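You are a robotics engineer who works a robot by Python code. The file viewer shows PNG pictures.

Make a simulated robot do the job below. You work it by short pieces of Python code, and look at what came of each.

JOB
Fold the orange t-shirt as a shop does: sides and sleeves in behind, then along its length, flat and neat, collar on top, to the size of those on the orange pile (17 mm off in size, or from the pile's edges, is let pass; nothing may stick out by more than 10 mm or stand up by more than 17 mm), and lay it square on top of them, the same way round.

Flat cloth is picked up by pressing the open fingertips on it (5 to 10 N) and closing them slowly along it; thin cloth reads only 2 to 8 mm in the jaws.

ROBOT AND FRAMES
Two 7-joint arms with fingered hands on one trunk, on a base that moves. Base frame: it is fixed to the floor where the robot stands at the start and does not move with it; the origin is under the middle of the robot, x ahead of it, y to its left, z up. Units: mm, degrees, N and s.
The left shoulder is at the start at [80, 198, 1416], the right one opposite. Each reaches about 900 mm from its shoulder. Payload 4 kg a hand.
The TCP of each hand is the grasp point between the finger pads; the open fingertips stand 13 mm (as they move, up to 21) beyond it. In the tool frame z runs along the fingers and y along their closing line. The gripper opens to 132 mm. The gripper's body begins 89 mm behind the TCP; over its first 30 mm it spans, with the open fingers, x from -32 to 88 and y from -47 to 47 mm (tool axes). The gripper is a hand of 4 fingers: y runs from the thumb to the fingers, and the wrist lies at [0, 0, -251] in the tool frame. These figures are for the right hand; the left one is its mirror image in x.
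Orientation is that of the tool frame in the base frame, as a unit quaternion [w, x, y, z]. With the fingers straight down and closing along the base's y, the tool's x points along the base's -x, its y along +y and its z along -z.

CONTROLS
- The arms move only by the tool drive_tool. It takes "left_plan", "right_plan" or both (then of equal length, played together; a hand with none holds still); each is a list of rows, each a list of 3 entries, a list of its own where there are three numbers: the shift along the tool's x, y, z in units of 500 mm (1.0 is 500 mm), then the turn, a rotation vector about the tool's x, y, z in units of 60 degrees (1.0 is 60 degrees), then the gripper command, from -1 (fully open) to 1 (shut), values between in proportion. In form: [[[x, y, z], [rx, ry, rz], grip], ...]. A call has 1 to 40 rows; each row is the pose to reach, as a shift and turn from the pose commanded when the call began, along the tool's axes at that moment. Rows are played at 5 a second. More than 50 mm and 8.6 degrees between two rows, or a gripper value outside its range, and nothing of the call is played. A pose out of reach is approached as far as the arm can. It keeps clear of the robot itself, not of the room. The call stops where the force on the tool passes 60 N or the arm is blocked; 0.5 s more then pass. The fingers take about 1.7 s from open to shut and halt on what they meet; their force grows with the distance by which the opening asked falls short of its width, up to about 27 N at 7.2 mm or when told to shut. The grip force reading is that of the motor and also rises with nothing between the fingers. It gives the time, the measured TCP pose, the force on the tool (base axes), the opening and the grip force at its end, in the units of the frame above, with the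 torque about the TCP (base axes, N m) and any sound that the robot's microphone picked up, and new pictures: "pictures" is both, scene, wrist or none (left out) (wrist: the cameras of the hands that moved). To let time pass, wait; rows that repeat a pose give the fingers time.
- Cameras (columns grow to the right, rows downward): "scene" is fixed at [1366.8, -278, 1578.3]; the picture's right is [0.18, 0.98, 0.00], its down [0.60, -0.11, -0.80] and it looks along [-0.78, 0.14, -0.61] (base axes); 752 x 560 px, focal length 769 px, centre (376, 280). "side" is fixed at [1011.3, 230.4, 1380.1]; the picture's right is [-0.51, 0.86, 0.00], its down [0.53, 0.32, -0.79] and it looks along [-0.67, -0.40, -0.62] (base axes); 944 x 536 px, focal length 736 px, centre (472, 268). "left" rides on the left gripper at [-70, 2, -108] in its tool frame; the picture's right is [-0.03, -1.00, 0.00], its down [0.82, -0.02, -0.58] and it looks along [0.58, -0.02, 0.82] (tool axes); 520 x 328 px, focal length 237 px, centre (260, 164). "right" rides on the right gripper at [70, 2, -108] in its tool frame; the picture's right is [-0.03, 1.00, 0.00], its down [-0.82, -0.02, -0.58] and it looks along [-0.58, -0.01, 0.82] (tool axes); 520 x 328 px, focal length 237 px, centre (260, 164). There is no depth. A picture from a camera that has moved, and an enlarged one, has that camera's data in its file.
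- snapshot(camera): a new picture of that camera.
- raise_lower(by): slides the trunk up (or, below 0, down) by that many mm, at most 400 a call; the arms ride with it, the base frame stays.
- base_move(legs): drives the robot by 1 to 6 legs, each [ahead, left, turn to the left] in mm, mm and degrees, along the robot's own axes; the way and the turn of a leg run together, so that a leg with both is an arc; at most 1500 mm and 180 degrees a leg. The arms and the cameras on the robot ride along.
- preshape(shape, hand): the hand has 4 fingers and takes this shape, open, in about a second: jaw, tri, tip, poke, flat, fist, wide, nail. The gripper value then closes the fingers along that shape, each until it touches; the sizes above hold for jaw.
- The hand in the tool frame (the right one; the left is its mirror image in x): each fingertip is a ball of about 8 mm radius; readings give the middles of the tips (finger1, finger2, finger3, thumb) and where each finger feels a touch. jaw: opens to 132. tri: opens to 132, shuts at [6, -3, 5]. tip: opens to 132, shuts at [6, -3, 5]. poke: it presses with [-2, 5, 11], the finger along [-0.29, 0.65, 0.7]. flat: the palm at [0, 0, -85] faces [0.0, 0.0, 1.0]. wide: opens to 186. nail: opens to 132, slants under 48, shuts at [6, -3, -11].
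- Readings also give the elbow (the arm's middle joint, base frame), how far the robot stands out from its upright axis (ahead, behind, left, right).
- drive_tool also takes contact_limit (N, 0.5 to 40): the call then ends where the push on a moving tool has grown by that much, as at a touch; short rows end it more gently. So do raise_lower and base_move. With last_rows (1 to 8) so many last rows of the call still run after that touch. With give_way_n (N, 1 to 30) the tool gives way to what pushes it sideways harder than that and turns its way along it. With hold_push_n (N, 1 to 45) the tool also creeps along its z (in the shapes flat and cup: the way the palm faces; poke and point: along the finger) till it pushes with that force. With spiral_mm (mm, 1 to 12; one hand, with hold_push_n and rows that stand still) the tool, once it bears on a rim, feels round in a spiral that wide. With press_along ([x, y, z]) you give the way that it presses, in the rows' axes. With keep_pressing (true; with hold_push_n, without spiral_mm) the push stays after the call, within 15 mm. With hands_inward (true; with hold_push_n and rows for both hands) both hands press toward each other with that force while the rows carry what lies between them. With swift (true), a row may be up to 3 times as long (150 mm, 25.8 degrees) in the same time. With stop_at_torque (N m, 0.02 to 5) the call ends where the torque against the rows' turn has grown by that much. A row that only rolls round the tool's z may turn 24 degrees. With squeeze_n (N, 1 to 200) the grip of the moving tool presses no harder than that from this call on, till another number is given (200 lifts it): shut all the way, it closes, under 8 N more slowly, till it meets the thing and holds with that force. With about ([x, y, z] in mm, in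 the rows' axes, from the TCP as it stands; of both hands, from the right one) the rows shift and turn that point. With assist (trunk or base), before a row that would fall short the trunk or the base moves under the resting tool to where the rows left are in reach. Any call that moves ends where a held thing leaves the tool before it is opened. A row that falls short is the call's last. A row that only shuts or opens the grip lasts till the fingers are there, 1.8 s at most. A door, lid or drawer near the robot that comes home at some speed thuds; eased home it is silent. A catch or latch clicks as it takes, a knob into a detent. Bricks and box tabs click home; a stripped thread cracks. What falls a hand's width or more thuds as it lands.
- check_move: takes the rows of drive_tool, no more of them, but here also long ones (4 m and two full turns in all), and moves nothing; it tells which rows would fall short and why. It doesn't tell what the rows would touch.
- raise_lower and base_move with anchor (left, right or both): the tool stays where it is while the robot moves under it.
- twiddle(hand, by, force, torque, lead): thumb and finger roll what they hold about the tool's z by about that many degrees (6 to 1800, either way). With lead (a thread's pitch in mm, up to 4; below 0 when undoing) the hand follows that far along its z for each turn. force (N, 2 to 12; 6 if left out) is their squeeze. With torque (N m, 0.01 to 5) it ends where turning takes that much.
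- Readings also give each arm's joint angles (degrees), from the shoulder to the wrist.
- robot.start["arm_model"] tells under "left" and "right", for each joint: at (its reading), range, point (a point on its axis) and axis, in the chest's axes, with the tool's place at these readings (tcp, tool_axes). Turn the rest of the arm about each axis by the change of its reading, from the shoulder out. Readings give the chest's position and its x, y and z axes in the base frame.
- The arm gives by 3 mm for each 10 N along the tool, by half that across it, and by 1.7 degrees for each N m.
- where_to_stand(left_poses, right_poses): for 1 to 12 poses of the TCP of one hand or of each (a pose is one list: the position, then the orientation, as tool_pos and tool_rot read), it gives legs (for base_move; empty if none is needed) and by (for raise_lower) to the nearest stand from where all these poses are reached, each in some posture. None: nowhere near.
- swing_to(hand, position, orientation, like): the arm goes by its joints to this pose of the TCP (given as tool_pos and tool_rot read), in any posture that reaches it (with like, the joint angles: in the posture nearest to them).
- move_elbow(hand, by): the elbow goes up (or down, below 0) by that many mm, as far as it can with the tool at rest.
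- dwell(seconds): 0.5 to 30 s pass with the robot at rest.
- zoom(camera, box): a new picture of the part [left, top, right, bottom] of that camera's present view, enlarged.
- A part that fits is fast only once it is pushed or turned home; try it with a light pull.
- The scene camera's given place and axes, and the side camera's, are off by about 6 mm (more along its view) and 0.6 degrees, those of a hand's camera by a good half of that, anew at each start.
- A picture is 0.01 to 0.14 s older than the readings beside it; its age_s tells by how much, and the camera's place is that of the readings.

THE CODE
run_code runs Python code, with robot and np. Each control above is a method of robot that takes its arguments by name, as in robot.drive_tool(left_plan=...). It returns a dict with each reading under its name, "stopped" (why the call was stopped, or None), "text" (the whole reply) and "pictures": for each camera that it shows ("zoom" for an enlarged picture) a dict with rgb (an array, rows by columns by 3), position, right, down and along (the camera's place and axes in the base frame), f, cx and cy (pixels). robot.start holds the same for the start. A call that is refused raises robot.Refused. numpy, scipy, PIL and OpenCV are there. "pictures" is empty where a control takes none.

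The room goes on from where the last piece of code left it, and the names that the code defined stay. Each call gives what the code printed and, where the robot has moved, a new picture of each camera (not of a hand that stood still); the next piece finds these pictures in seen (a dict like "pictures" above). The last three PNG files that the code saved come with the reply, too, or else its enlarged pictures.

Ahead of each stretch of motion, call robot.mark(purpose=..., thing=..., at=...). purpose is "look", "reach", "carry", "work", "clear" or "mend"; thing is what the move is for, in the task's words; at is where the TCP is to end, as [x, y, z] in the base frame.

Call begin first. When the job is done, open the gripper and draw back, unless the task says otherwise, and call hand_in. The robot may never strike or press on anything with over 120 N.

Request:
begin()

```text
The code runs in /workdir/runs/start0.
time: 0.0
left_tool_pos: [310.2, 70.1, 1042.9]
left_tool_rot: [0.0, 0.0, 1.0, 0.0]
left_force: [0.0, 0.0, 0.0]
left_moment: [0.0, 0.0, 0.0]
left_opening: 131.9
left_gripper_force: 0.1
left_shape: jaw
left_fingertips: [[-17.7, 74.3, 4.7], [17.7, 73.8, 6.0], [18.1, -74.0, 6.1], [-18.6, -74.2, 4.6]]
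left_joint angles: [-29.0, -55.5, 83.9, 88.2, 110.8, 158.5, -130.2]
left_elbow: [57.0, 211.0, 1190.0]
right_tool_pos: [389.2, -243.8, 1029.4]
right_tool_rot: [0.0, 0.0, 1.0, 0.0]
right_force: [0.0, 0.0, 0.0]
right_moment: [0.0, 0.0, 0.0]
right_opening: 131.9
right_gripper_force: 0.1
right_shape: jaw
right_fingertips: [[18.3, 74.4, 5.7], [-17.6, 74.2, 5.0], [-18.3, -73.7, 4.7], [18.3, -73.6, 5.4]]
right_joint angles: [8.5, -38.8, 75.6, 80.7, 107.9, 161.7, 9.3]
right_elbow: [104.0, -201.0, 1172.0]
trunk travel left (down, up): [-825.0, 15.0]
robot x, y, heading: [-2.6, 0.7, -0.1]
stands out: [440.0, 280.0, 340.0, 330.0]
chest position: [1.2, -0.3, 1415.7]
chest axes: [[1.0, 0.0, -0.0009], [0.0, 1.0, 0.0002], [0.0009, -0.0002, 1.0]]
at 0 s; pictures: scene, right, left, side
```

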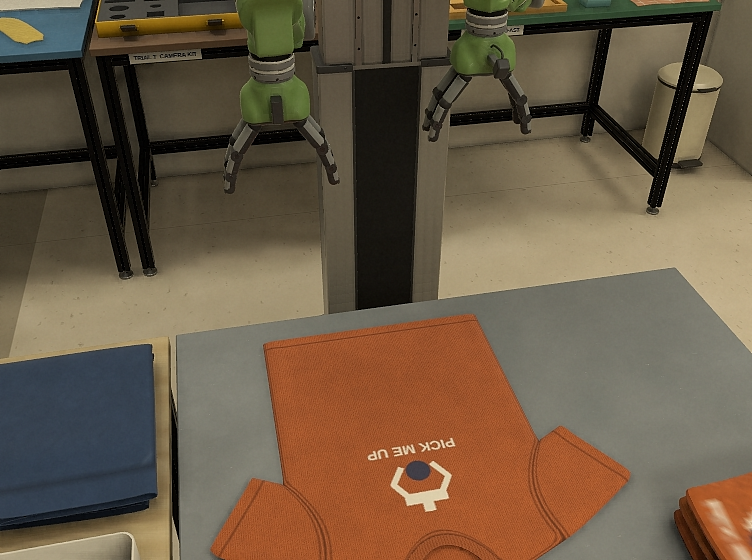

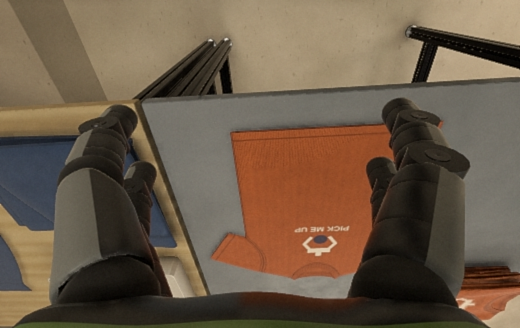

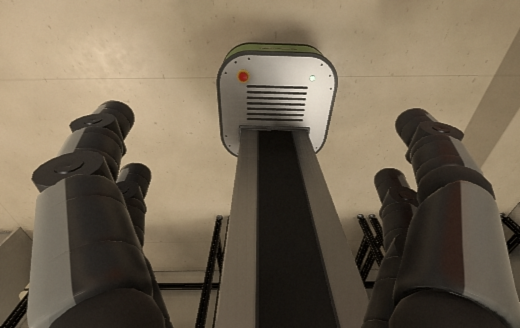

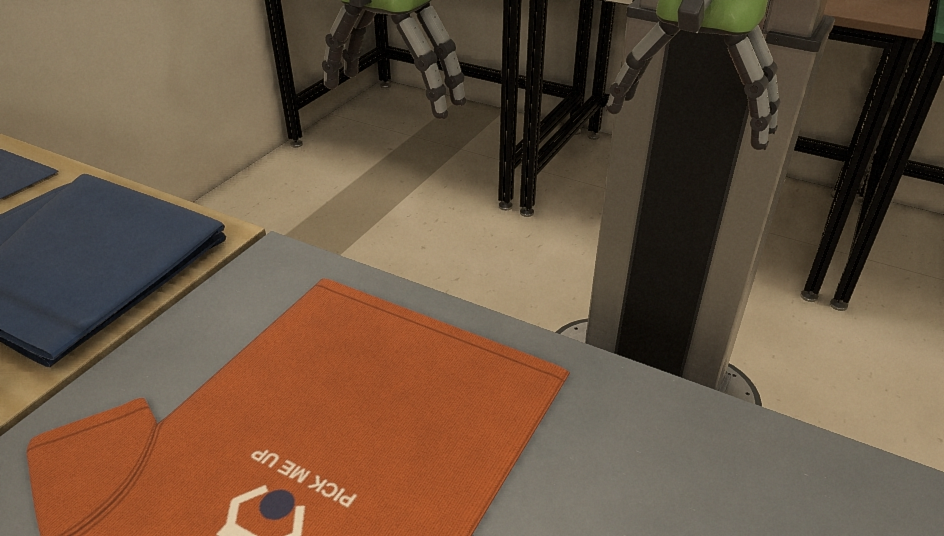

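```python
import json
from PIL import Image
st=robot.start
print({k:v for k,v in st.items() if k not in ('pictures','text')})
for k,p in st['pictures'].items():
    print(k,{a:b for a,b in p.items() if a!='rgb'},p['rgb'].shape)
z=robot.zoom(camera='scene',box=[600,420,752,560])
z=robot.zoom(camera='scene',box=[200,380,660,560])
z=robot.zoom(camera='right',box=[400,230,520,328])
```

```text
{'stopped': None, 'time': 0.0, 'left_tool_pos': [310.2, 70.1, 1042.9], 'left_tool_rot': [0.0, 0.0, 1.0, 0.0], 'left_force': [0.0, 0.0, 0.0], 'left_moment': [0.0, 0.0, 0.0], 'left_opening': 131.9, 'left_gripper_force': 0.1, 'left_shape': 'jaw', 'left_fingertips': [[-17.7, 74.3, 4.7], [17.7, 73.8, 6.0], [18.1, -74.0, 6.1], [-18.6, -74.2, 4.6]], 'left_joint angles': [-29.0, -55.5, 83.9, 88.2, 110.8, 158.5, -130.2], 'left_elbow': [57.0, 211.0, 1190.0], 'right_tool_pos': [389.2, -243.8, 1029.4], 'right_tool_rot': [0.0, 0.0, 1.0, 0.0], 'right_force': [0.0, 0.0, 0.0], 'right_moment': [0.0, 0.0, 0.0], 'right_opening': 131.9, 'right_gripper_force': 0.1, 'right_shape': 'jaw', 'right_fingertips': [[18.3, 74.4, 5.7], [-17.6, 74.2, 5.0], [-18.3, -73.7, 4.7], [18.3, -73.6, 5.4]], 'right_joint angles': [8.5, -38.8, 75.6, 80.7, 107.9, 161.7, 9.3], 'right_elbow': [104.0, -201.0, 1172.0], 'trunk travel left (down, up)': [-825.0, 15.0], 'robot x, y, heading': [-2.6, 0.7, -0.1], 'stands out': [440.0, 280.0, 340.0, 330.0], 'chest position': [1.2, -0.3, 1415.7], 'chest axes': [[1.0, 0.0, -0.0009], [0.0, 1.0, 0.0002], [0.0009, -0.0002, 1.0]], 'arm_model': {'left': {'at': [-29.01, -55.5, 83.89, 88.23, 110.77, 158.55, -130.23], 'range': [[-107.0, 107.0], [-66.0, 124.0], [-26.0, 95.0], [2.0, 147.0], [-164.0, 164.0], [-164.0, 164.0], [-172.0, 172.0]], 'point': [[78.7, 197.8, 100.2], [78.8, 197.8, 0.2], [-42.2,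 264.9, -95.1], [55.5, 210.8, -225.6], [145.9, 160.6, -213.9], [308.1, 70.7, -120.8], [308.1, 70.7, -190.8]], 'axis': [[-0.0009, 0.0002, 1.0], [-0.4849, -0.8746, -0.0002], [-0.4849, -0.8746, -0.0002], [-0.4849, -0.8746, -0.0002], [-0.7814, 0.4334, -0.449], [-0.5599, 0.6615, 0.4989], [-0.0011, 0.0009, 1.0]], 'slides': [False, False, False, False, False, False, False], 'tcp': [308.3, 70.5, -372.1], 'tool_axes': [[-1.0, -0.0002, -0.0011], [-0.0002, 1.0, -0.0009], [0.0011, -0.0009, -1.0]]}, 'right': {'at': [8.5, -38.78, 75.59, 80.75, 107.85, 161.69, 9.34], 'range': [[-107.0, 107.0], [-66.0, 124.0], [-26.0, 95.0], [2.0, 147.0], [-164.0, 164.0], [-164.0, 164.0], [-172.0, 172.0]], 'point': [[78.7, -197.2, 100.3], [78.8, -197.2, 0.2], [-25.1, -181.7, -130.8], [103.0, -200.9, -243.5], [205.1, -216.1, -230.2], [386.9, -243.3, -134.0], [387.1, -243.3, -204.0]], 'axis': [[0.0009, -0.0002, -1.0], [-0.1478, -0.989, 0.0001], [-0.1478, -0.989, 0.0001], [-0.1478, -0.989, 0.0001], [0.8764, -0.131, 0.4634], [0.8554, 0.1405, -0.4986], [0.0019, -0.0004, -1.0]], 'slides': [False, False, False, False, False, False, False], 'tcp': [387.4, -243.4, -385.4], 'tool_axes': [[-1.0, -0.0003, -0.0019], [-0.0002, 1.0, -0.0004], [0.0019, -0.0004, -1.0]]}}}
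scene {'position': array([1366.8, -278. , 1578.3]), 'right': array([0.1784, 0.984 , 0.    ]), 'down': array([ 0.5954, -0.108 , -0.7961]), 'along': array([-0.7833,  0.1421, -0.6051]), 'f': 769.3, 'cx': 376.0, 'cy': 280.0, 'age_s': 0.057} (560, 752, 3)
right {'position': array([ 319.1, -242.2, 1138.5]), 'right': array([0.0266, 0.9997, 0.0014]), 'down': array([ 0.816 , -0.0226,  0.5776]), 'along': array([ 0.5774, -0.0142, -0.8164]), 'f': 237.4, 'cx': 260.0, 'cy': 164.0, 'age_s': 0.033} (328, 520, 3)
left {'position': array([ 380.5,   71.6, 1149.7]), 'right': array([ 2.430e-02, -9.997e-01, -9.000e-04]), 'down': array([-0.8155, -0.0204,  0.5785]), 'along': array([-0.5783, -0.0134, -0.8157]), 'f': 237.4, 'cx': 260.0, 'cy': 164.0, 'age_s': 0.028} (328, 520, 3)
side {'position': array([1011.3,  230.4, 1380.1]), 'right': array([-0.5149,  0.8573,  0.    ]), 'down': array([ 0.5299,  0.3183, -0.786 ]), 'along': array([-0.6738, -0.4047, -0.6182]), 'f': 736.3, 'cx': 472.0, 'cy': 268.0, 'age_s': 0.036} (536, 944, 3)
at 0 s; pictures: 002_zoom.png, 003_zoom.png, 004_zoom.png
```

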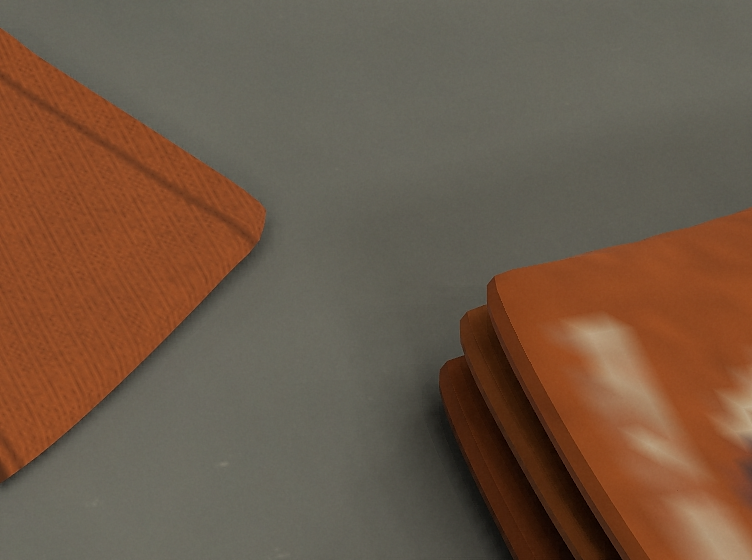

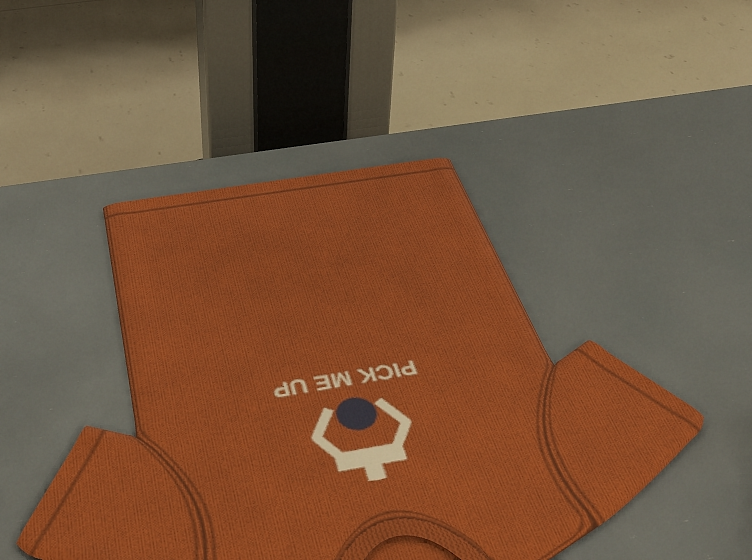

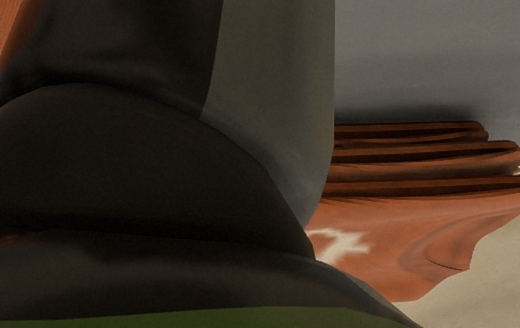

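```python
import cv2
P0=st['pictures']
def ray(p,u,v):
    d=np.array(p['along'])+np.array(p['right'])*(u-p['cx'])/p['f']+np.array(p['down'])*(v-p['cy'])/p['f']
    return np.array(p['position'],float),d/np.linalg.norm(d)
def onz(p,u,v,z):
    o,d=ray(p,u,v); return o+d*(z-o[2])/d[2]
def tri(*obs):
    A=np.zeros((3,3));b=np.zeros(3);R=[]
    for p,u,v in obs:
        o,d=ray(p,u,v);M=np.eye(3)-np.outer(d,d);A+=M;b+=M@o;R.append((o,M))
    x=np.linalg.solve(A,b)
    return x.round(1),[round(float(np.linalg.norm(M@(x-o))),1) for o,M in R]
def proj(p,X):
    X=np.asarray(X,float)-np.array(p['position']);z=X@np.array(p['along'])
    return np.stack([p['cx']+p['f']*(X@np.array(p['right']))/z,p['cy']+p['f']*(X@np.array(p['down']))/z],-1)
S,D,R_=P0['scene'],P0['side'],P0['right']
print(tri((S,264,343.5),(D,322,279),(R_,231,131)))
print(tri((S,474,314),(D,569,372)))
print(tri((S,177,336),(D,268,231),(R_,141,99)))
print(tri((S,418,470),(D,277,504),(R_,320,239)))
print(tri((S,251,479),(D,143,398),(R_,228,233)))
def ortho(p,z,x0=350,x1=1200,y0=-650,y1=750,s=1.0):
    # top view, robot at the bottom: rows = x descending, columns = y descending
    xs=np.arange(x1,x0,-1/s);ys=np.arange(y1,y0,-1/s)
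    X,Y=np.meshgrid(xs,ys,indexing='ij')
    uv=proj(p,np.stack([X,Y,np.full_like(X,z)],-1)).astype(np.float32)
    im=cv2.remap(p['rgb'],uv[...,0],uv[...,1],cv2.INTER_LINEAR)
    return im
def grid(im,x0=350,x1=1200,y0=-650,y1=750,s=1.0,step=100):
    im=np.ascontiguousarray(im).copy();ov=im.copy()
    for x in range(int(np.ceil(x0/step)*step),int(x1),step):
        r=int(round((x1-x)*s));cv2.line(ov,(0,r),(im.shape[1],r),(0,255,255),1);cv2.putText(im,str(x),(2,r-2),0,0.4,(255,255,0),1)
    for y in range(int(np.ceil(y0/step)*step),int(y1),step):
        c=int(round((y1-y)*s));cv2.line(ov,(c,0),(c,im.shape[0]),(0,255,255),1);cv2.putText(im,str(y),(c+2,12),0,0.4,(255,255,0),1)
    return cv2.addWeighted(im,0.75,ov,0.25,0)
```

```text
(array([ 493.7, -292.4,  804.3]), [3.9, 5.2, 2.6])
(array([488.4,  36.9, 810.4]), [1.5, 1.5])
(array([ 444.1, -424.2,  797.1]), [5.2, 9.7, 6.0])
(array([ 765.7, -118.3,  805. ]), [4.0, 3.0, 2.5])
(array([ 741.5, -323.4,  804. ]), [3.1, 4.3, 2.7])
at 0 s; pictures: none, as the robot has not moved
```

```python
for n in ('scene','side','right'):
    Image.fromarray(grid(ortho(P0[n],803))).save(f'o_{n}.png')
```

```text
at 0 s; pictures: o_scene.png, o_side.png, o_right.png
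```

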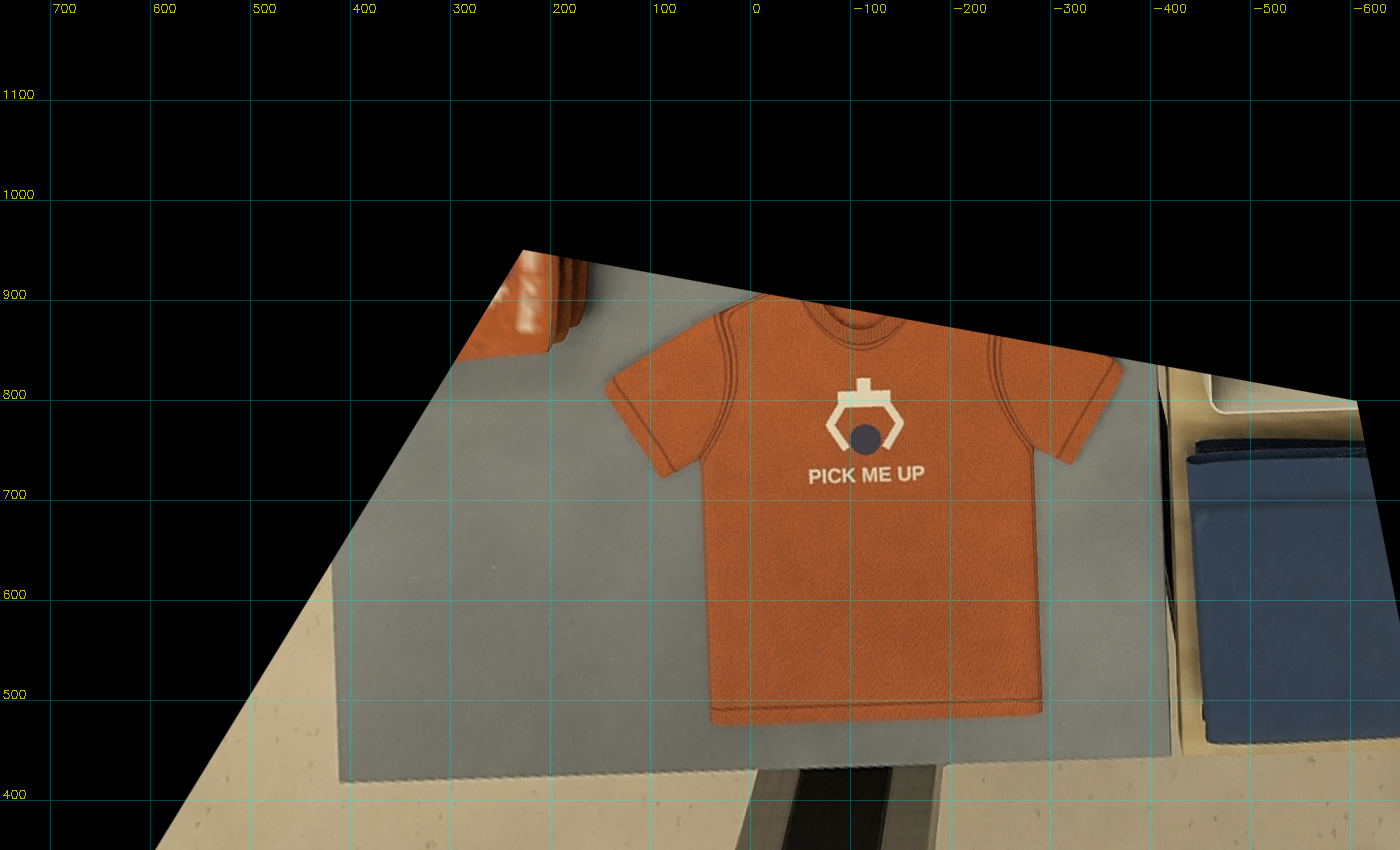

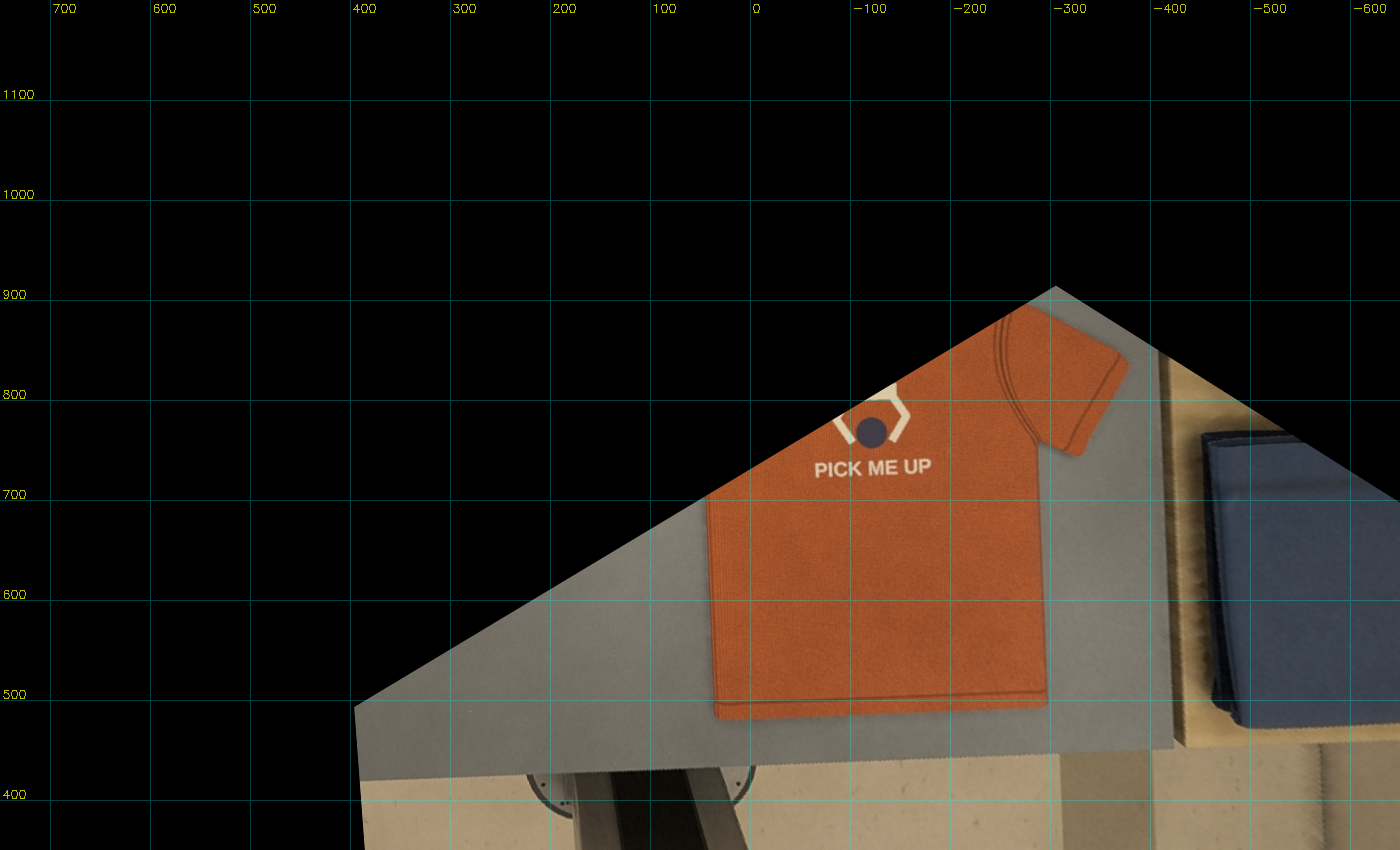

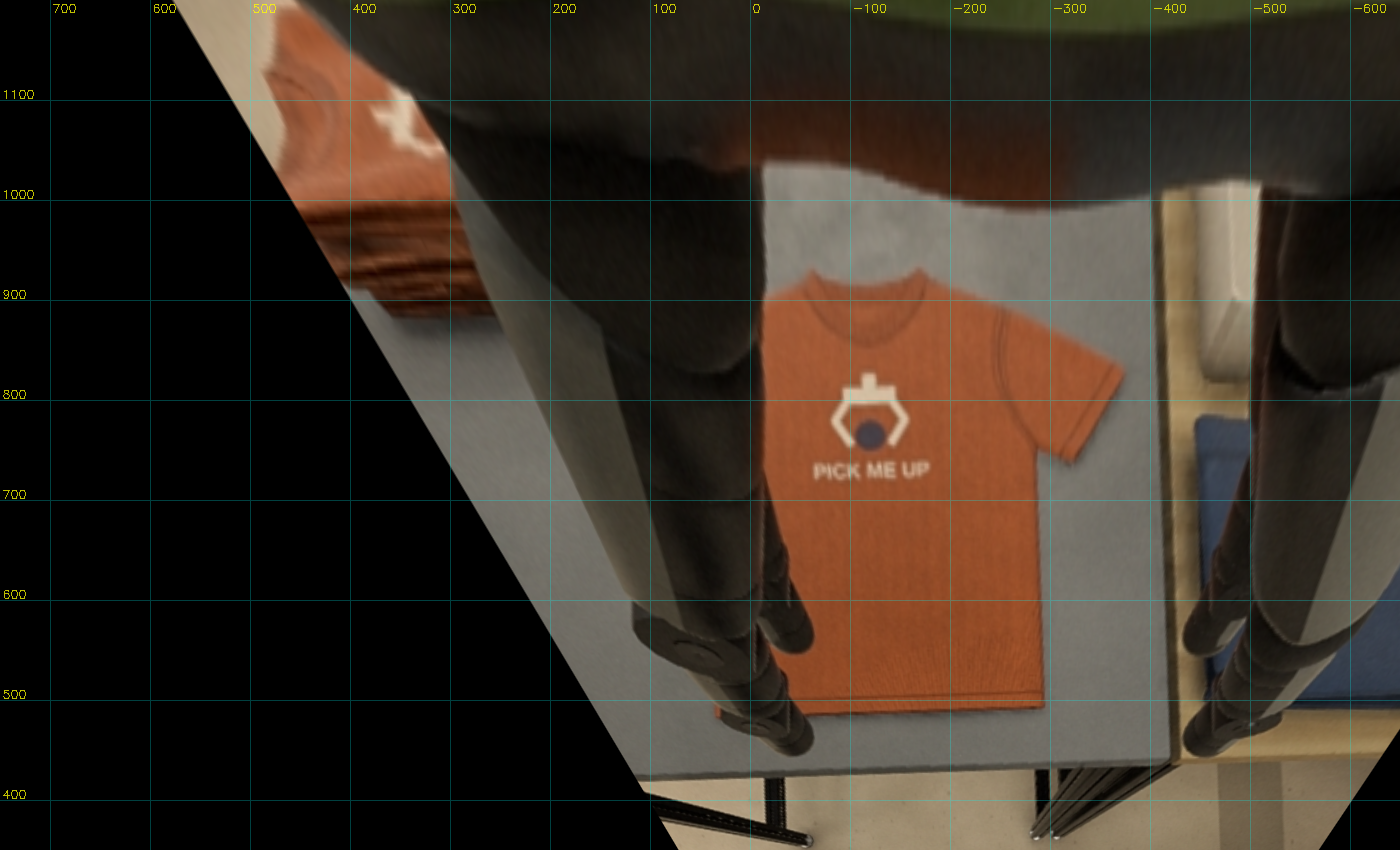

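```python
import time
from scipy.spatial.transform import Rotation as Rot, Slerp
from scipy.optimize import least_squares
AM=st['arm_model']
def q2R(q): return Rot.from_quat([q[1],q[2],q[3],q[0]])
def R2q(R):
    q=R.as_quat(); return [float(q[3]),float(q[0]),float(q[1]),float(q[2])]
def fk(h,q):
    m=AM[h];R=np.eye(3);t=np.zeros(3);pts=[]
    for i in range(7):
        p=np.array(m['point'][i]);a=np.array(m['axis'][i]);a=a/np.linalg.norm(a)
        pts.append(R@p+t)
        Ri=Rot.from_rotvec(a*np.radians(q[i]-m['at'][i])).as_matrix()
        t=R@(p-Ri@p)+t;R=R@Ri
    return R@np.array(m['tcp'])+t,R@np.array(m['tool_axes']).T,np.array(pts)
for h in ('left','right'):
    P=np.array(AM[h]['point']);print(h,np.linalg.norm(np.diff(P,axis=0),axis=1).round(0))
def ik(h,pos,R,base=(0,0,0),cz=1415.7,q0=None):
    Rb=Rot.from_euler('z',base[2],degrees=True).as_matrix()
    p=Rb.T@(np.array(pos,float)-np.array([base[0],base[1],cz]));Rt=Rb.T@R.as_matrix()
    rg=np.array(AM[h]['range']);q0=np.array(AM[h]['at'] if q0 is None else q0,float)
    q0=np.clip(q0,rg[:,0]+2.1,rg[:,1]-2.1)
    def f(q):
        a,b,_=fk(h,q)
        return np.r_[a-p,Rot.from_matrix(Rt.T@b).as_rotvec()*300,(q-q0)*0.005]
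    r=least_squares(f,q0,bounds=(rg[:,0]+2,rg[:,1]-2),max_nfev=60)
    pts=fk(h,r.x)[2]@Rb.T+np.array([base[0],base[1],cz])
    return r.x,float(np.linalg.norm(r.fun[:6])),pts
RD=q2R([0,0,1,0])
def ori(yaw=0,tilt=0,tdir=0):
    # fingers down, turned by yaw about z; then the wrist leans by tilt toward the heading tdir
    a=np.radians(tdir)
    return Rot.from_rotvec(np.radians(tilt)*np.array([-np.sin(a),np.cos(a),0]))*Rot.from_euler('z',yaw,degrees=True)*RD
for cz in (1416,1300,1200):
  for z in (813,1000,1200):
    s=''
    for r in range(100,701,50):
        q,e,_=ik('right',[80+r,-198,z],RD,cz=cz); s+=f' {r}:{e:.0f}'
    print(cz,z,s)
z=robot.zoom(camera='right',box=[100,0,520,140])
z=robot.zoom(camera='left',box=[160,20,400,180])
```

```text
left [100. 168. 172. 104. 208.  70.]
right [100. 168. 172. 104. 207.  70.]
1416 813  100:0 150:0 200:0 250:0 300:0 350:0 400:0 450:0 500:0 550:6 600:41 650:76 700:113
1416 1000  100:0 150:0 200:0 250:0 300:0 350:0 400:0 450:0 500:0 550:0 600:0 650:19 700:57
1416 1200  100:134 150:121 200:114 250:94 300:93 350:89 400:68 450:26 500:0 550:0 600:0 650:4 700:42
1300 813  100:0 150:0 200:0 250:0 300:0 350:0 400:0 450:0 500:0 550:0 600:0 650:36 700:74
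1300 1000  100:66 150:62 200:55 250:33 300:35 350:29 400:10 450:0 500:0 550:0 600:0 650:5 700:43
1300 1200  100:221 150:204 200:189 250:174 300:172 350:169 400:117 450:76 500:51 550:26 600:0 650:17 700:54
1200 813  100:0 150:0 200:0 250:0 300:0 350:0 400:0 450:0 500:0 550:0 600:0 650:14 700:52
1200 1000  100:147 150:133 200:125 250:105 300:104 350:101 400:78 450:32 500:0 550:0 600:0 650:5 700:43
1200 1200  100:289 150:272 200:252 250:241 300:240 350:198 400:157 450:124 500:100 550:28 600:4 650:40 700:76
at 0 s; pictures: 005_zoom.png, 006_zoom.png
```

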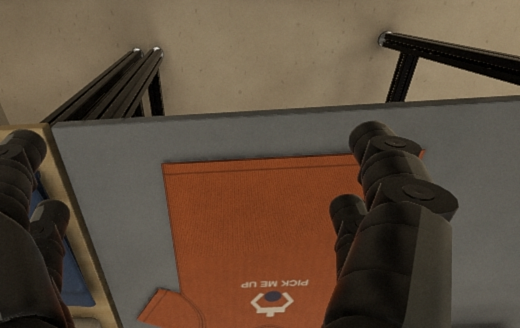

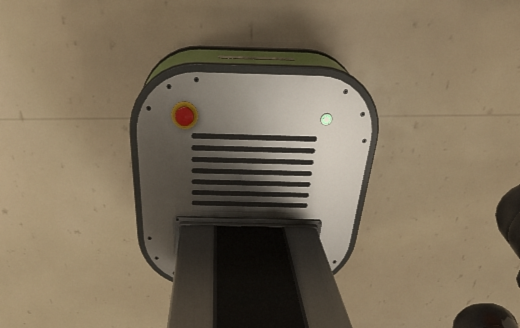

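```python
L_=P0['left']
for z in (150,250,300):
    print(z,[onz(L_,u,v,z).round(0).tolist() for u,v in ((218,80),(338,80),(278,52),(240,128),(310,130),(226,150),(325,145))])
print('side base',[onz(D,u,v,z).round(0).tolist() for u,v in ((556,330),(585,320),(760,400),(730,362)) for z in (250,)])
print('col',tri((S,450,62),(D,700,32)),tri((S,353,66),(D,655,25)),tri((S,420,64),(D,745,42)))
print('legs',[onz(R_,u,v,0).round(0).tolist() for u,v in ((412,33),(226,42),(212,42))])
print('bar',[onz(R_,u,v,z).round(0).tolist() for u,v in ((432,45),(415,82)) for z in (150,200)])
print('wall',[onz(S,u,v,0).round(0).tolist() for u,v in ((752,165),(715,145),(680,170),(653,212),(150,275),(752,350))])
print('tbl',[onz(S,u,v,803).round(0).tolist() for u,v in ((675,267),(752,352),(177,336))])
Image.fromarray(grid(ortho(S,0,-1500,1200,-1500,2000,0.35),-1500,1200,-1500,2000,0.35,500)).save('a.png')
Image.fromarray(grid(ortho(R_,0,-500,2200,-1500,2000,0.35),-500,2200,-1500,2000,0.35,500)).save('b.png')
Image.fromarray(grid(ortho(L_,0,-1500,1200,-1500,2000,0.35),-1500,1200,-1500,2000,0.35,500)).save('c.png')
```

```text
150 [[92.0, 239.0, 150.0], [105.0, -256.0, 150.0], [204.0, -1.0, 150.0], [-125.0, 153.0, 150.0], [-127.0, -174.0, 150.0], [-247.0, 226.0, 150.0], [-207.0, -259.0, 150.0]]
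250 [[121.0, 222.0, 250.0], [132.0, -223.0, 250.0], [222.0, 6.0, 250.0], [-74.0, 145.0, 250.0], [-76.0, -150.0, 250.0], [-185.0, 210.0, 250.0], [-148.0, -226.0, 250.0]]
300 [[136.0, 214.0, 300.0], [146.0, -207.0, 300.0], [231.0, 9.0, 300.0], [-49.0, 141.0, 300.0], [-51.0, -137.0, 300.0], [-153.0, 203.0, 300.0], [-119.0, -210.0, 300.0]]
side base [[-125.0, -232.0, 250.0], [-189.0, -190.0, 250.0], [-150.0, 212.0, 250.0], [-226.0, 130.0, 250.0]]
col (array([ 236.2,   45.6, 1108.1]), [10.4, 10.4]) (array([   3. ,  -74.2, 1019.8]), [9.5, 9.5]) (array([  11. ,   51.8, 1020.5]), [7.0, 7.0])
legs [[464.0, 399.0, 0.0], [477.0, -391.0, 0.0], [475.0, -452.0, 0.0]]
bar [[487.0, 403.0, 150.0], [478.0, 371.0, 200.0], [624.0, 387.0, 150.0], [608.0, 355.0, 200.0]]
wall [[-1182.0, 1797.0, 0.0], [-1377.0, 1739.0, 0.0], [-1197.0, 1477.0, 0.0], [-911.0, 1215.0, 0.0], [-842.0, -663.0, 0.0], [-129.0, 1150.0, 0.0]]
tbl [[418.0, 412.0, 803.0], [636.0, 421.0, 803.0], [448.0, -419.0, 803.0]]
at 0 s; pictures: a.png, b.png, c.png
```

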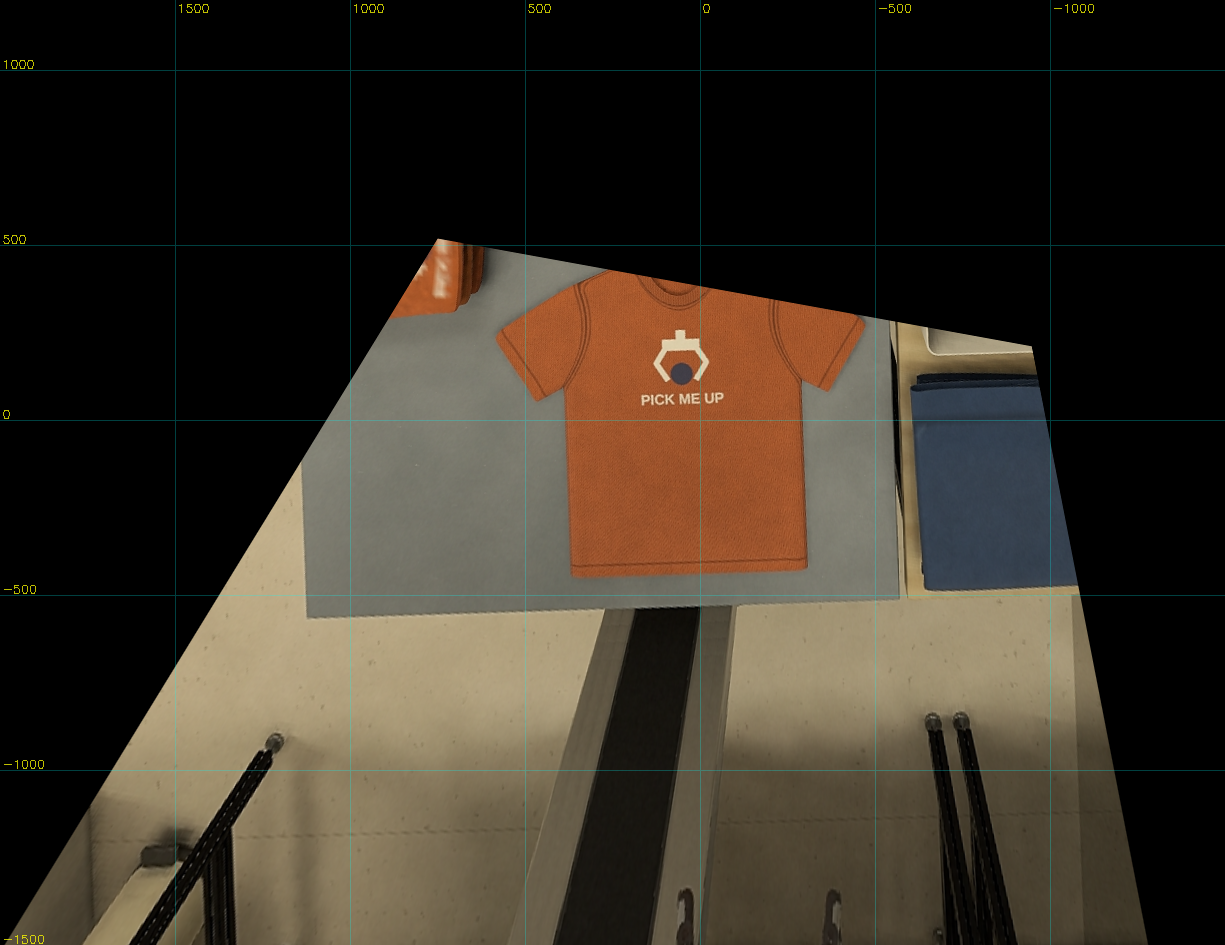

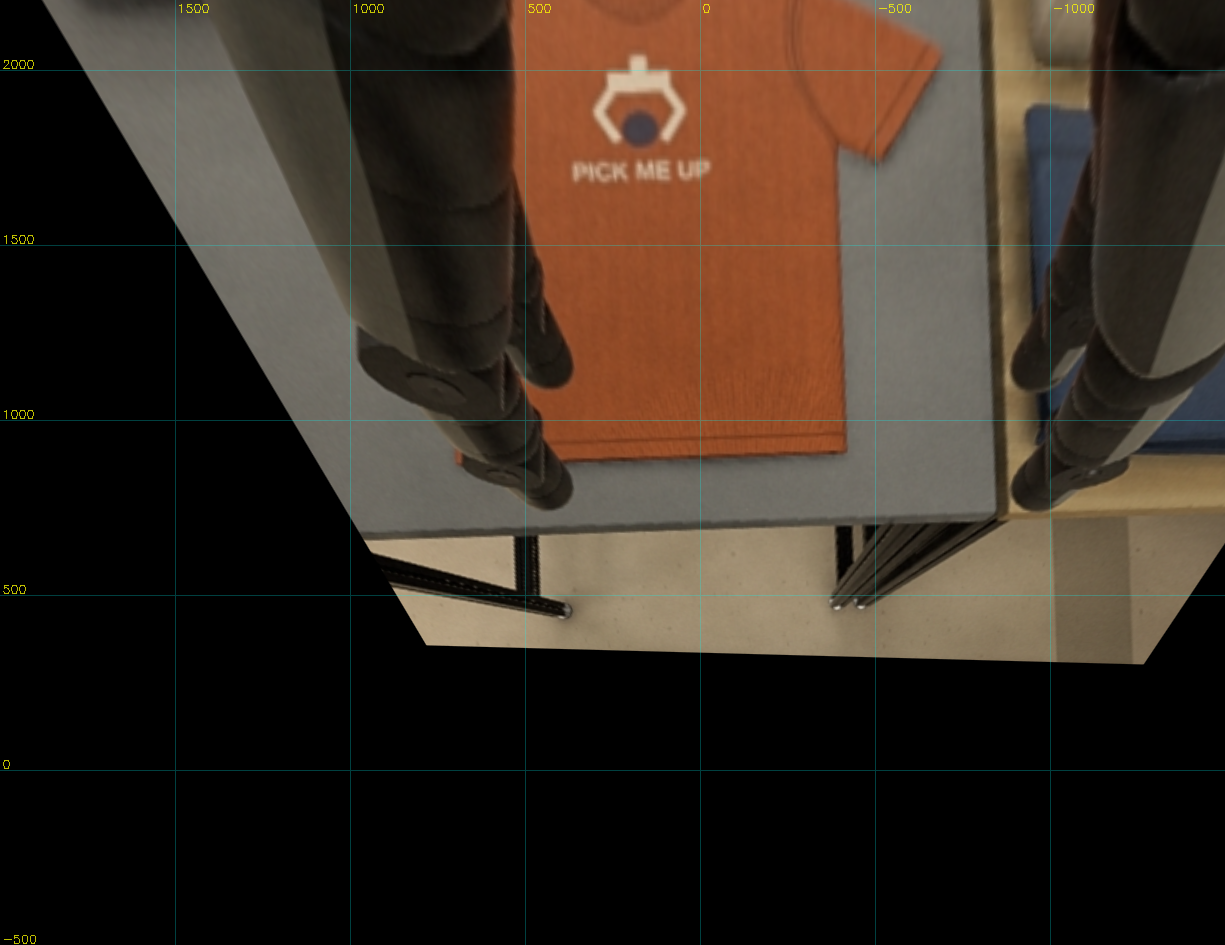

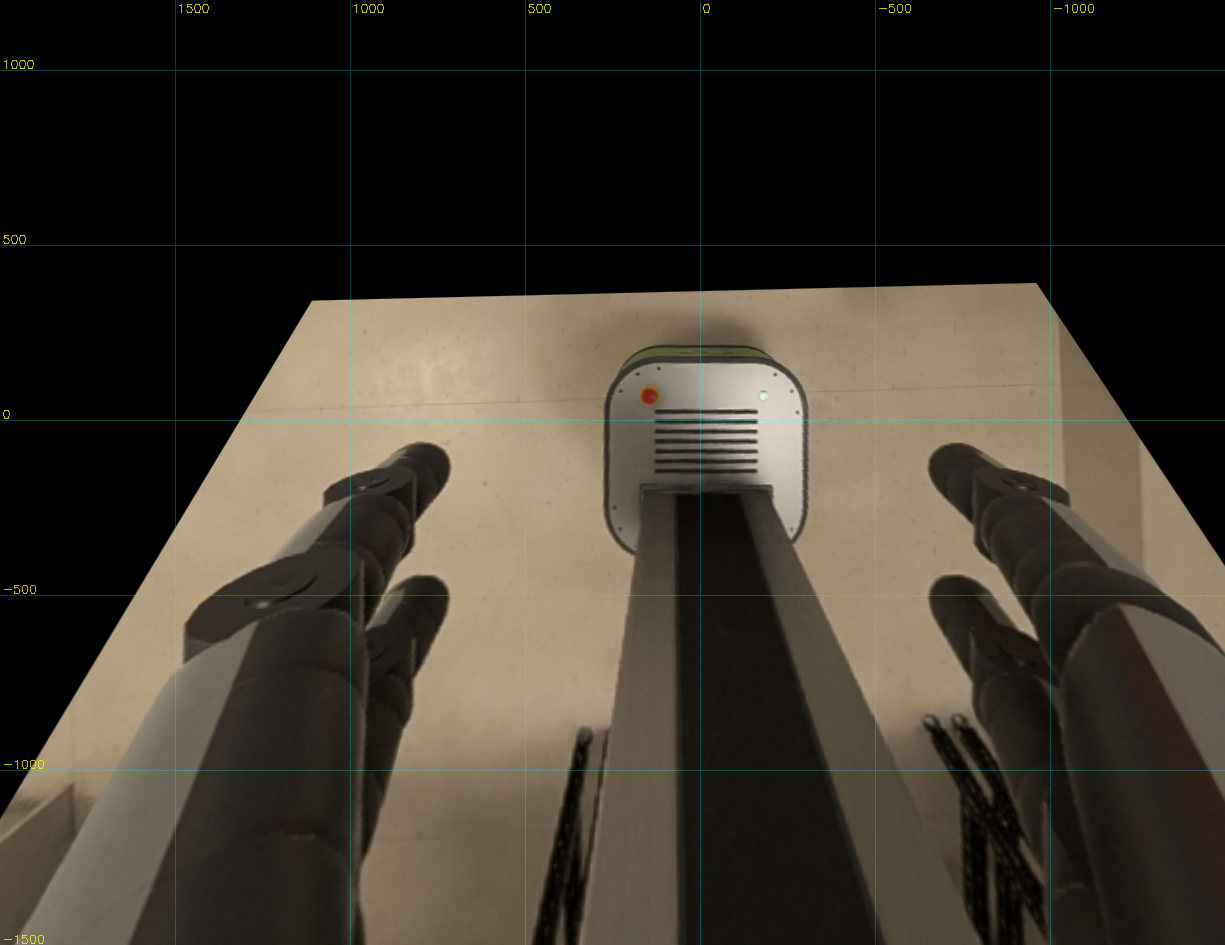

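```python
HS=('left','right')
last=dict(st)
cmd={h:(np.array(st[h+'_tool_pos']),q2R(st[h+'_tool_rot'])) for h in HS}
grip={h:-1.0 for h in HS}
def G(w): return float(np.clip(1-w/66.0,-1,1))
def sync(r,hs=HS):
    global last
    last=r
    for h in hs: cmd[h]=(np.array(r[h+'_tool_pos'],float),q2R(r[h+'_tool_rot']))
def rows_of(h,path):
    p0,R0=cmd[h]
    return [[(R0.inv().apply(np.array(p,float)-p0)/500).tolist(),((R0.inv()*R).as_rotvec()/np.radians(60)).tolist(),float(g)] for p,R,g in path]
def show(r):
    print('t',r['time'],'stopped',r['stopped'],'base',r.get('robot x, y, heading'),'chest z',r['chest position'][2])
    for h in HS:
        print(' ',h,r[h+'_tool_pos'],np.round(r[h+'_tool_rot'],3).tolist(),'F',r[h+'_force'],'open',r[h+'_opening'],'gf',r[h+'_gripper_force'],'q',r[h+'_joint angles'],'el',r[h+'_elbow'])
def go(paths,quiet=False,**kw):
    global last
    r=robot.drive_tool(**{h+'_plan':rows_of(h,p) for h,p in paths.items()},**kw)
    last=r
    for h,p in paths.items():
        grip[h]=p[-1][2]
        e=np.linalg.norm(np.array(r[h+'_tool_pos'])-p[-1][0])
        if r['stopped'] or 'hold_push_n' in kw or e>6: sync(r,[h])
        else: cmd[h]=(np.array(p[-1][0],float),p[-1][1])
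    if not quiet: show(r)
    return r
def chk(paths):
    r=robot.check_move(**{h+'_plan':rows_of(h,p) for h,p in paths.items()});print(r['text']);return r
from scipy.interpolate import PchipInterpolator
from scipy.spatial.transform import RotationSpline
def spline(h,keys,n=None,start=None):
    # keys: (row number, position, rotation, grip); smooth path from the commanded pose
    p0,R0=cmd[h] if start is None else start[:2]
    g0=grip[h] if start is None else start[2]
    T=[0]+[k[0] for k in keys];Ps=np.array([p0]+[k[1] for k in keys],float);Rs=Rot.concatenate([R0]+[k[2] for k in keys]);gs=[g0]+[k[3] for k in keys]
    t=np.arange(1,T[-1]+1)
    pp=PchipInterpolator(T,Ps)(t);rr=Slerp(T,Rs)(t);gg=np.interp(t,T,gs)
    path=[(pp[i],rr[i],gg[i]) for i in range(len(t))]
    a=np.linalg.norm(np.diff(np.vstack([p0,pp]),axis=0),axis=1).max()
    b=max(np.degrees((x.inv()*y).magnitude()) for x,y in zip([R0]+list(rr)[:-1],rr))
    if a>49 or b>8.5: print('STEP TOO LARGE',h,a,b)
    return path
def leg_to(x,y,hd):
    bx,by,bh=last['robot x, y, heading'];th=np.radians(hd-bh)
    d=Rot.from_euler('z',-(np.radians(bh)+th/2)).apply([x-bx,y-by,0])[:2]/np.sinc(th/2/np.pi)
    return [float(d[0]),float(d[1]),float(hd-bh)]
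B=(260,-130,15)
for cz in (1416,1370,1330):
  print(cz)
  for h,ps in (('left',[([780,230,1020],ori(195)),([500,-28,815],ori(182)),([640,110,1020],ori(150,20,240)),([790,240,1175],ori(120,45,210)),([630,148,1000],ori(120,45,210)),([470,55,830],ori(120,40,210))]),
             ('right',[([875,-15,815],ori(2)),([950,-50,1020],ori(-30,20,240)),([982,-93,1175],ori(-60,45,210)),([820,-185,1000],ori(-60,45,210)),([662,-278,830],ori(-60,40,210))])):
    q=np.array(AM[h]['at']);
    if h=='left': q[6]=30
    for p,R in ps:
        q,e,pts=ik(h,p,R,B,cz,q);print(' ',h,p,round(e),q.round(0),pts[3].round(0),pts[5].round(0))
```

```text
1416
  left [780, 230, 1020] 0 [  2.  18.  44.  46. 127. 139.  35.] [ 492.  144. 1209.] [ 780.  230. 1271.]
  left [500, -28, 815] 0 [-42. -33.  31.  92. 145. 108.  84.] [ 229.  110. 1106.] [ 500.  -28. 1066.]
  left [640, 110, 1020] 0 [-23. -39.  74.  78. 112. 133.  13.] [ 306.   78. 1168.] [ 597.   35. 1256.]
  left [790, 240, 1175] 0 [ -4. -20.  73.  76. 134. 104. -18.] [ 382.  101. 1187.] [ 636.  151. 1353.]
  left [630, 148, 1000] 0 [-22. -55.  50. 106. 130.  78.  18.] [ 172.   95. 1148.] [ 476.   59. 1178.]
  left [470, 55, 830] 0 [-82. -54.  33.  94. 110.  97.  77.] [ 222.  233. 1149.] [ 330.  -26. 1022.]
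  right [875, -15, 815] 15 [-15.  58. -12.  19. 159.  74.  98.] [ 636. -155. 1236.] [ 860.  -24. 1073.]
  right [950, -50, 1020] 0 [ -4.  34.  16.  57. 156. 113. 104.] [ 621. -221. 1199.] [ 907. -125. 1256.]
  right [982, -93, 1175] 0 [ -0.  21.  26.  86. 156. 108. 135.] [ 588. -246. 1172.] [ 828. -182. 1353.]
  right [820, -185, 1000] 26 [  5.   0. -12. 131. 162.  94. 135.] [ 388. -300. 1077.] [ 667. -249. 1195.]
  right [662, -278, 830] 76 [ -2. -31. -12. 122. 162.  48. 161.] [ 220. -351. 1125.] [ 499. -266. 1031.]
1370
  left [780, 230, 1020] 0 [  2.  18.  50.  45. 119. 149.  27.] [ 498.  145. 1184.] [ 780.  230. 1271.]
  left [500, -28, 815] 0 [-42. -35.  33.  99. 139. 120.  78.] [ 226.  111. 1064.] [ 500.  -28. 1066.]
  left [640, 110, 1020] 0 [-23. -43.  86.  74. 107. 139.   8.] [ 312.   78. 1149.] [ 597.   35. 1256.]
  left [790, 240, 1175] 0 [ -4. -19.  83.  69. 132. 109. -22.] [ 394.  103. 1170.] [ 636.  151. 1353.]
  left [630, 148, 1000] 0 [-22. -58.  58. 109. 129.  86.  12.] [ 178.   94. 1113.] [ 476.   59. 1178.]
  left [470, 55, 830] 0 [-82. -61.  40. 100. 108. 103.  71.] [ 218.  243. 1120.] [ 330.  -26. 1022.]
  right [875, -15, 815] 0 [-15.  50.  -0.  25. 154.  89.  92.] [ 629. -159. 1181.] [ 875.  -15. 1066.]
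  right [950, -50, 1020] 0 [ -4.  33.  26.  53. 152. 120. 101.] [ 627. -219. 1173.] [ 907. -125. 1256.]
  right [982, -93, 1175] 0 [ -0.  22.  35.  80. 153. 114. 132.] [ 603. -242. 1153.] [ 828. -182. 1353.]
  right [820, -185, 1000] 11 [  8.   3. -12. 136. 162. 103. 130.] [ 404. -298. 1031.] [ 667. -264. 1186.]
  right [662, -278, 830] 73 [  2. -31. -12. 133. 162.  63. 150.] [ 217. -340. 1079.] [ 514. -270. 1041.]
1330
  left [780, 230, 1020] 0 [  2.  19.  58.  39. 112. 157.  20.] [ 503.  147. 1169.] [ 780.  230. 1271.]
  left [500, -28, 815] 0 [-42. -36.  37. 104. 132. 131.  71.] [ 229.  110. 1027.] [ 500.  -28. 1066.]
  left [640, 110, 1020] 0 [-23. -43.  93.  72. 100. 148.  -1.] [ 321.   76. 1127.] [ 597.   36. 1256.]
  left [790, 240, 1175] 0 [ -4. -15.  87.  66. 128. 116. -26.] [ 410.  106. 1149.] [ 636.  151. 1353.]
  left [630, 148, 1000] 0 [-22. -57.  59. 114. 126.  95.   4.] [ 190.   93. 1071.] [ 476.   59. 1178.]
  left [470, 55, 830] 0 [-82. -63.  40. 108. 105. 110.  63.] [ 214.  251. 1087.] [ 330.  -26. 1022.]
  right [875, -15, 815] 0 [-15.  41.  12.  33. 148. 103.  86.] [ 615. -167. 1128.] [ 875.  -15. 1066.]
  right [950, -50, 1020] 0 [ -4.  33.  32.  51. 149. 126.  99.] [ 633. -217. 1152.] [ 907. -125. 1256.]
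  right [982, -93, 1175] 0 [ -0.  25.  40.  77. 150. 120. 130.] [ 616. -239. 1138.] [ 828. -182. 1353.]
  right [820, -185, 1000] 0 [ 10.  -8.  13. 127. 162. 109. 127.] [ 417. -297. 1000.] [ 666. -274. 1178.]
  right [662, -278, 830] 67 [  9. -28. -12. 141. 162.  81. 135.] [ 229. -317. 1030.] [ 534. -284. 1054.]
at 0 s; pictures: none, as the robot has not moved
```

```python
def chk_at(B,cz,paths,full=False):
    bx,by,bh=last['robot x, y, heading'];c0=last['chest position'][2]
    Rz=Rot.from_euler('z',bh-B[2],degrees=True)
    out={}
    for h,ps in paths.items():
        out[h+'_plan']=rows_of(h,[(Rz.apply(np.array(p[0],float)-[B[0],B[1],0])+[bx,by,c0-cz],Rz*p[1],G(40)) for p in ps])
    t=time.time();r=robot.check_move(**out)
    print(B,cz,r['text'][:900],round(time.time()-t,1))
    return r
def u(a): return np.array([np.cos(np.radians(a)),np.sin(np.radians(a)),0])
def op1(ang,hem,tilt=35,t2=30):
    a=u(ang);n=u(ang+90);H=np.array([hem[0],hem[1],0.]);Sh=H+a*375;Z=np.array([0,0,1.])
    Lp=[([600,100,1000],ori(100)),([500,-28,900],ori(182)),([500,-28,815],ori(182)),((np.array([500,-28,815])+H+n*370+Z*1175)/2,ori(181+ang/2,tilt/2,ang+270)),(H+n*370+Z*1175,ori(180+ang,tilt,ang+270)),(H+n*185+Z*1000,ori(180+ang,tilt,ang+270)),(H+Z*830,ori(180+ang,t2,ang+270))]
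    Rp=[([750,-200,1000],ori(2)),([875,-15,900],ori(2)),([875,-15,815],ori(2)),((np.array([875,-15,815])+Sh+n*370+Z*1175)/2,ori(1+ang/2,tilt/2,ang+270)),(Sh+n*370+Z*1175,ori(ang,tilt,ang+270)),(Sh+n*185+Z*1000,ori(ang,tilt,ang+270)),(Sh+Z*830,ori(ang,t2,ang+270))]
    return {'left':Lp,'right':Rp}
r=chk_at((260,-130,15),1350,op1(-60,(470,55)))
print(r.keys())
r=chk_at((250,-50,0),1350,op1(-90,(520,100)))
r=chk_at((250,-80,10),1350,op1(-75,(490,100)))
```

```text
(260, -130, 15) 1350 right hand would fall short: row 7 (row 7: joint 5 at its end (1 is at the shoulder); short by 89.0 mm and 2.0 degrees; the last pose is in reach with the trunk moved by -150.0 mm; with assist the robot looks for a place from which the rows are in reach)
left fingertips at the last pose, as now bent (base frame): [[183.0, 126.0, 855.0], [192.0, 91.0, 855.0], [316.0, 124.0, 929.0], [307.0, 159.0, 929.0]]
right fingertips at the last pose, as now bent (base frame): [[404.0, -203.0, 929.0], [413.0, -238.0, 929.0], [289.0, -271.0, 855.0], [280.0, -236.0, 855.0]] 1.1
dict_keys(['stopped', 'text', 'right hand would fall short', 'left fingertips at the last pose, as now bent (base frame)', 'right fingertips at the last pose, as now bent (base frame)', 'pictures'])
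(250, -50, 0) 1350 left hand would fall short: row 2, 3, 4 (row 2: joint 2, 7 at its end (1 is at the shoulder); short by 77.0 mm and 116.0 degrees; another posture of the arm reaches the last pose; with assist the robot looks for a place from which the rows are in reach)
right hand would fall short: row 3, 7 (row 3: the arm is stretched; short by 11.0 mm and 0.0 degrees; no clear posture reaches the last pose from here; it does with the base 100.0 mm ahead and 0.0 to the left; it does with the tool turned by [9.0, -11.0, 5.0] degrees about the base axes; with assist the robot looks for a place from which the rows are in reach)
left fingertips at the last pose, as now bent (base frame): [[205.0, 168.0, 855.0], [205.0, 132.0, 855.0], [333.0, 132.0, 929.0], [333.0, 168.0, 929.0]]
right fingertips at the last pose, as now bent (base frame): [[333.0, -207.0, 929.0], [333.0, -243.0, 929.0], [205.0, -243.0, 855. 5.1
(250, -80, 10) 1350 right hand would fall short: row 7 (row 7: the arm would meet the robot's body; short by 135.0 mm and 3.0 degrees; no clear posture reaches the last pose from here; it does with the base 100.0 mm ahead and 0.0 to the left; it does with the tool turned by [-13.0, -1.0, -8.0] degrees about the base axes; with assist the robot looks for a place from which the rows are in reach)
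left fingertips at the last pose, as now bent (base frame): [[201.0, 148.0, 855.0], [204.0, 113.0, 855.0], [332.0, 124.0, 929.0], [329.0, 160.0, 929.0]]
right fingertips at the last pose, as now bent (base frame): [[361.0, -214.0, 929.0], [364.0, -250.0, 929.0], [237.0, -261.0, 855.0], [234.0, -225.0, 855.0]] 1.2
at 0 s; pictures: scene, side
```

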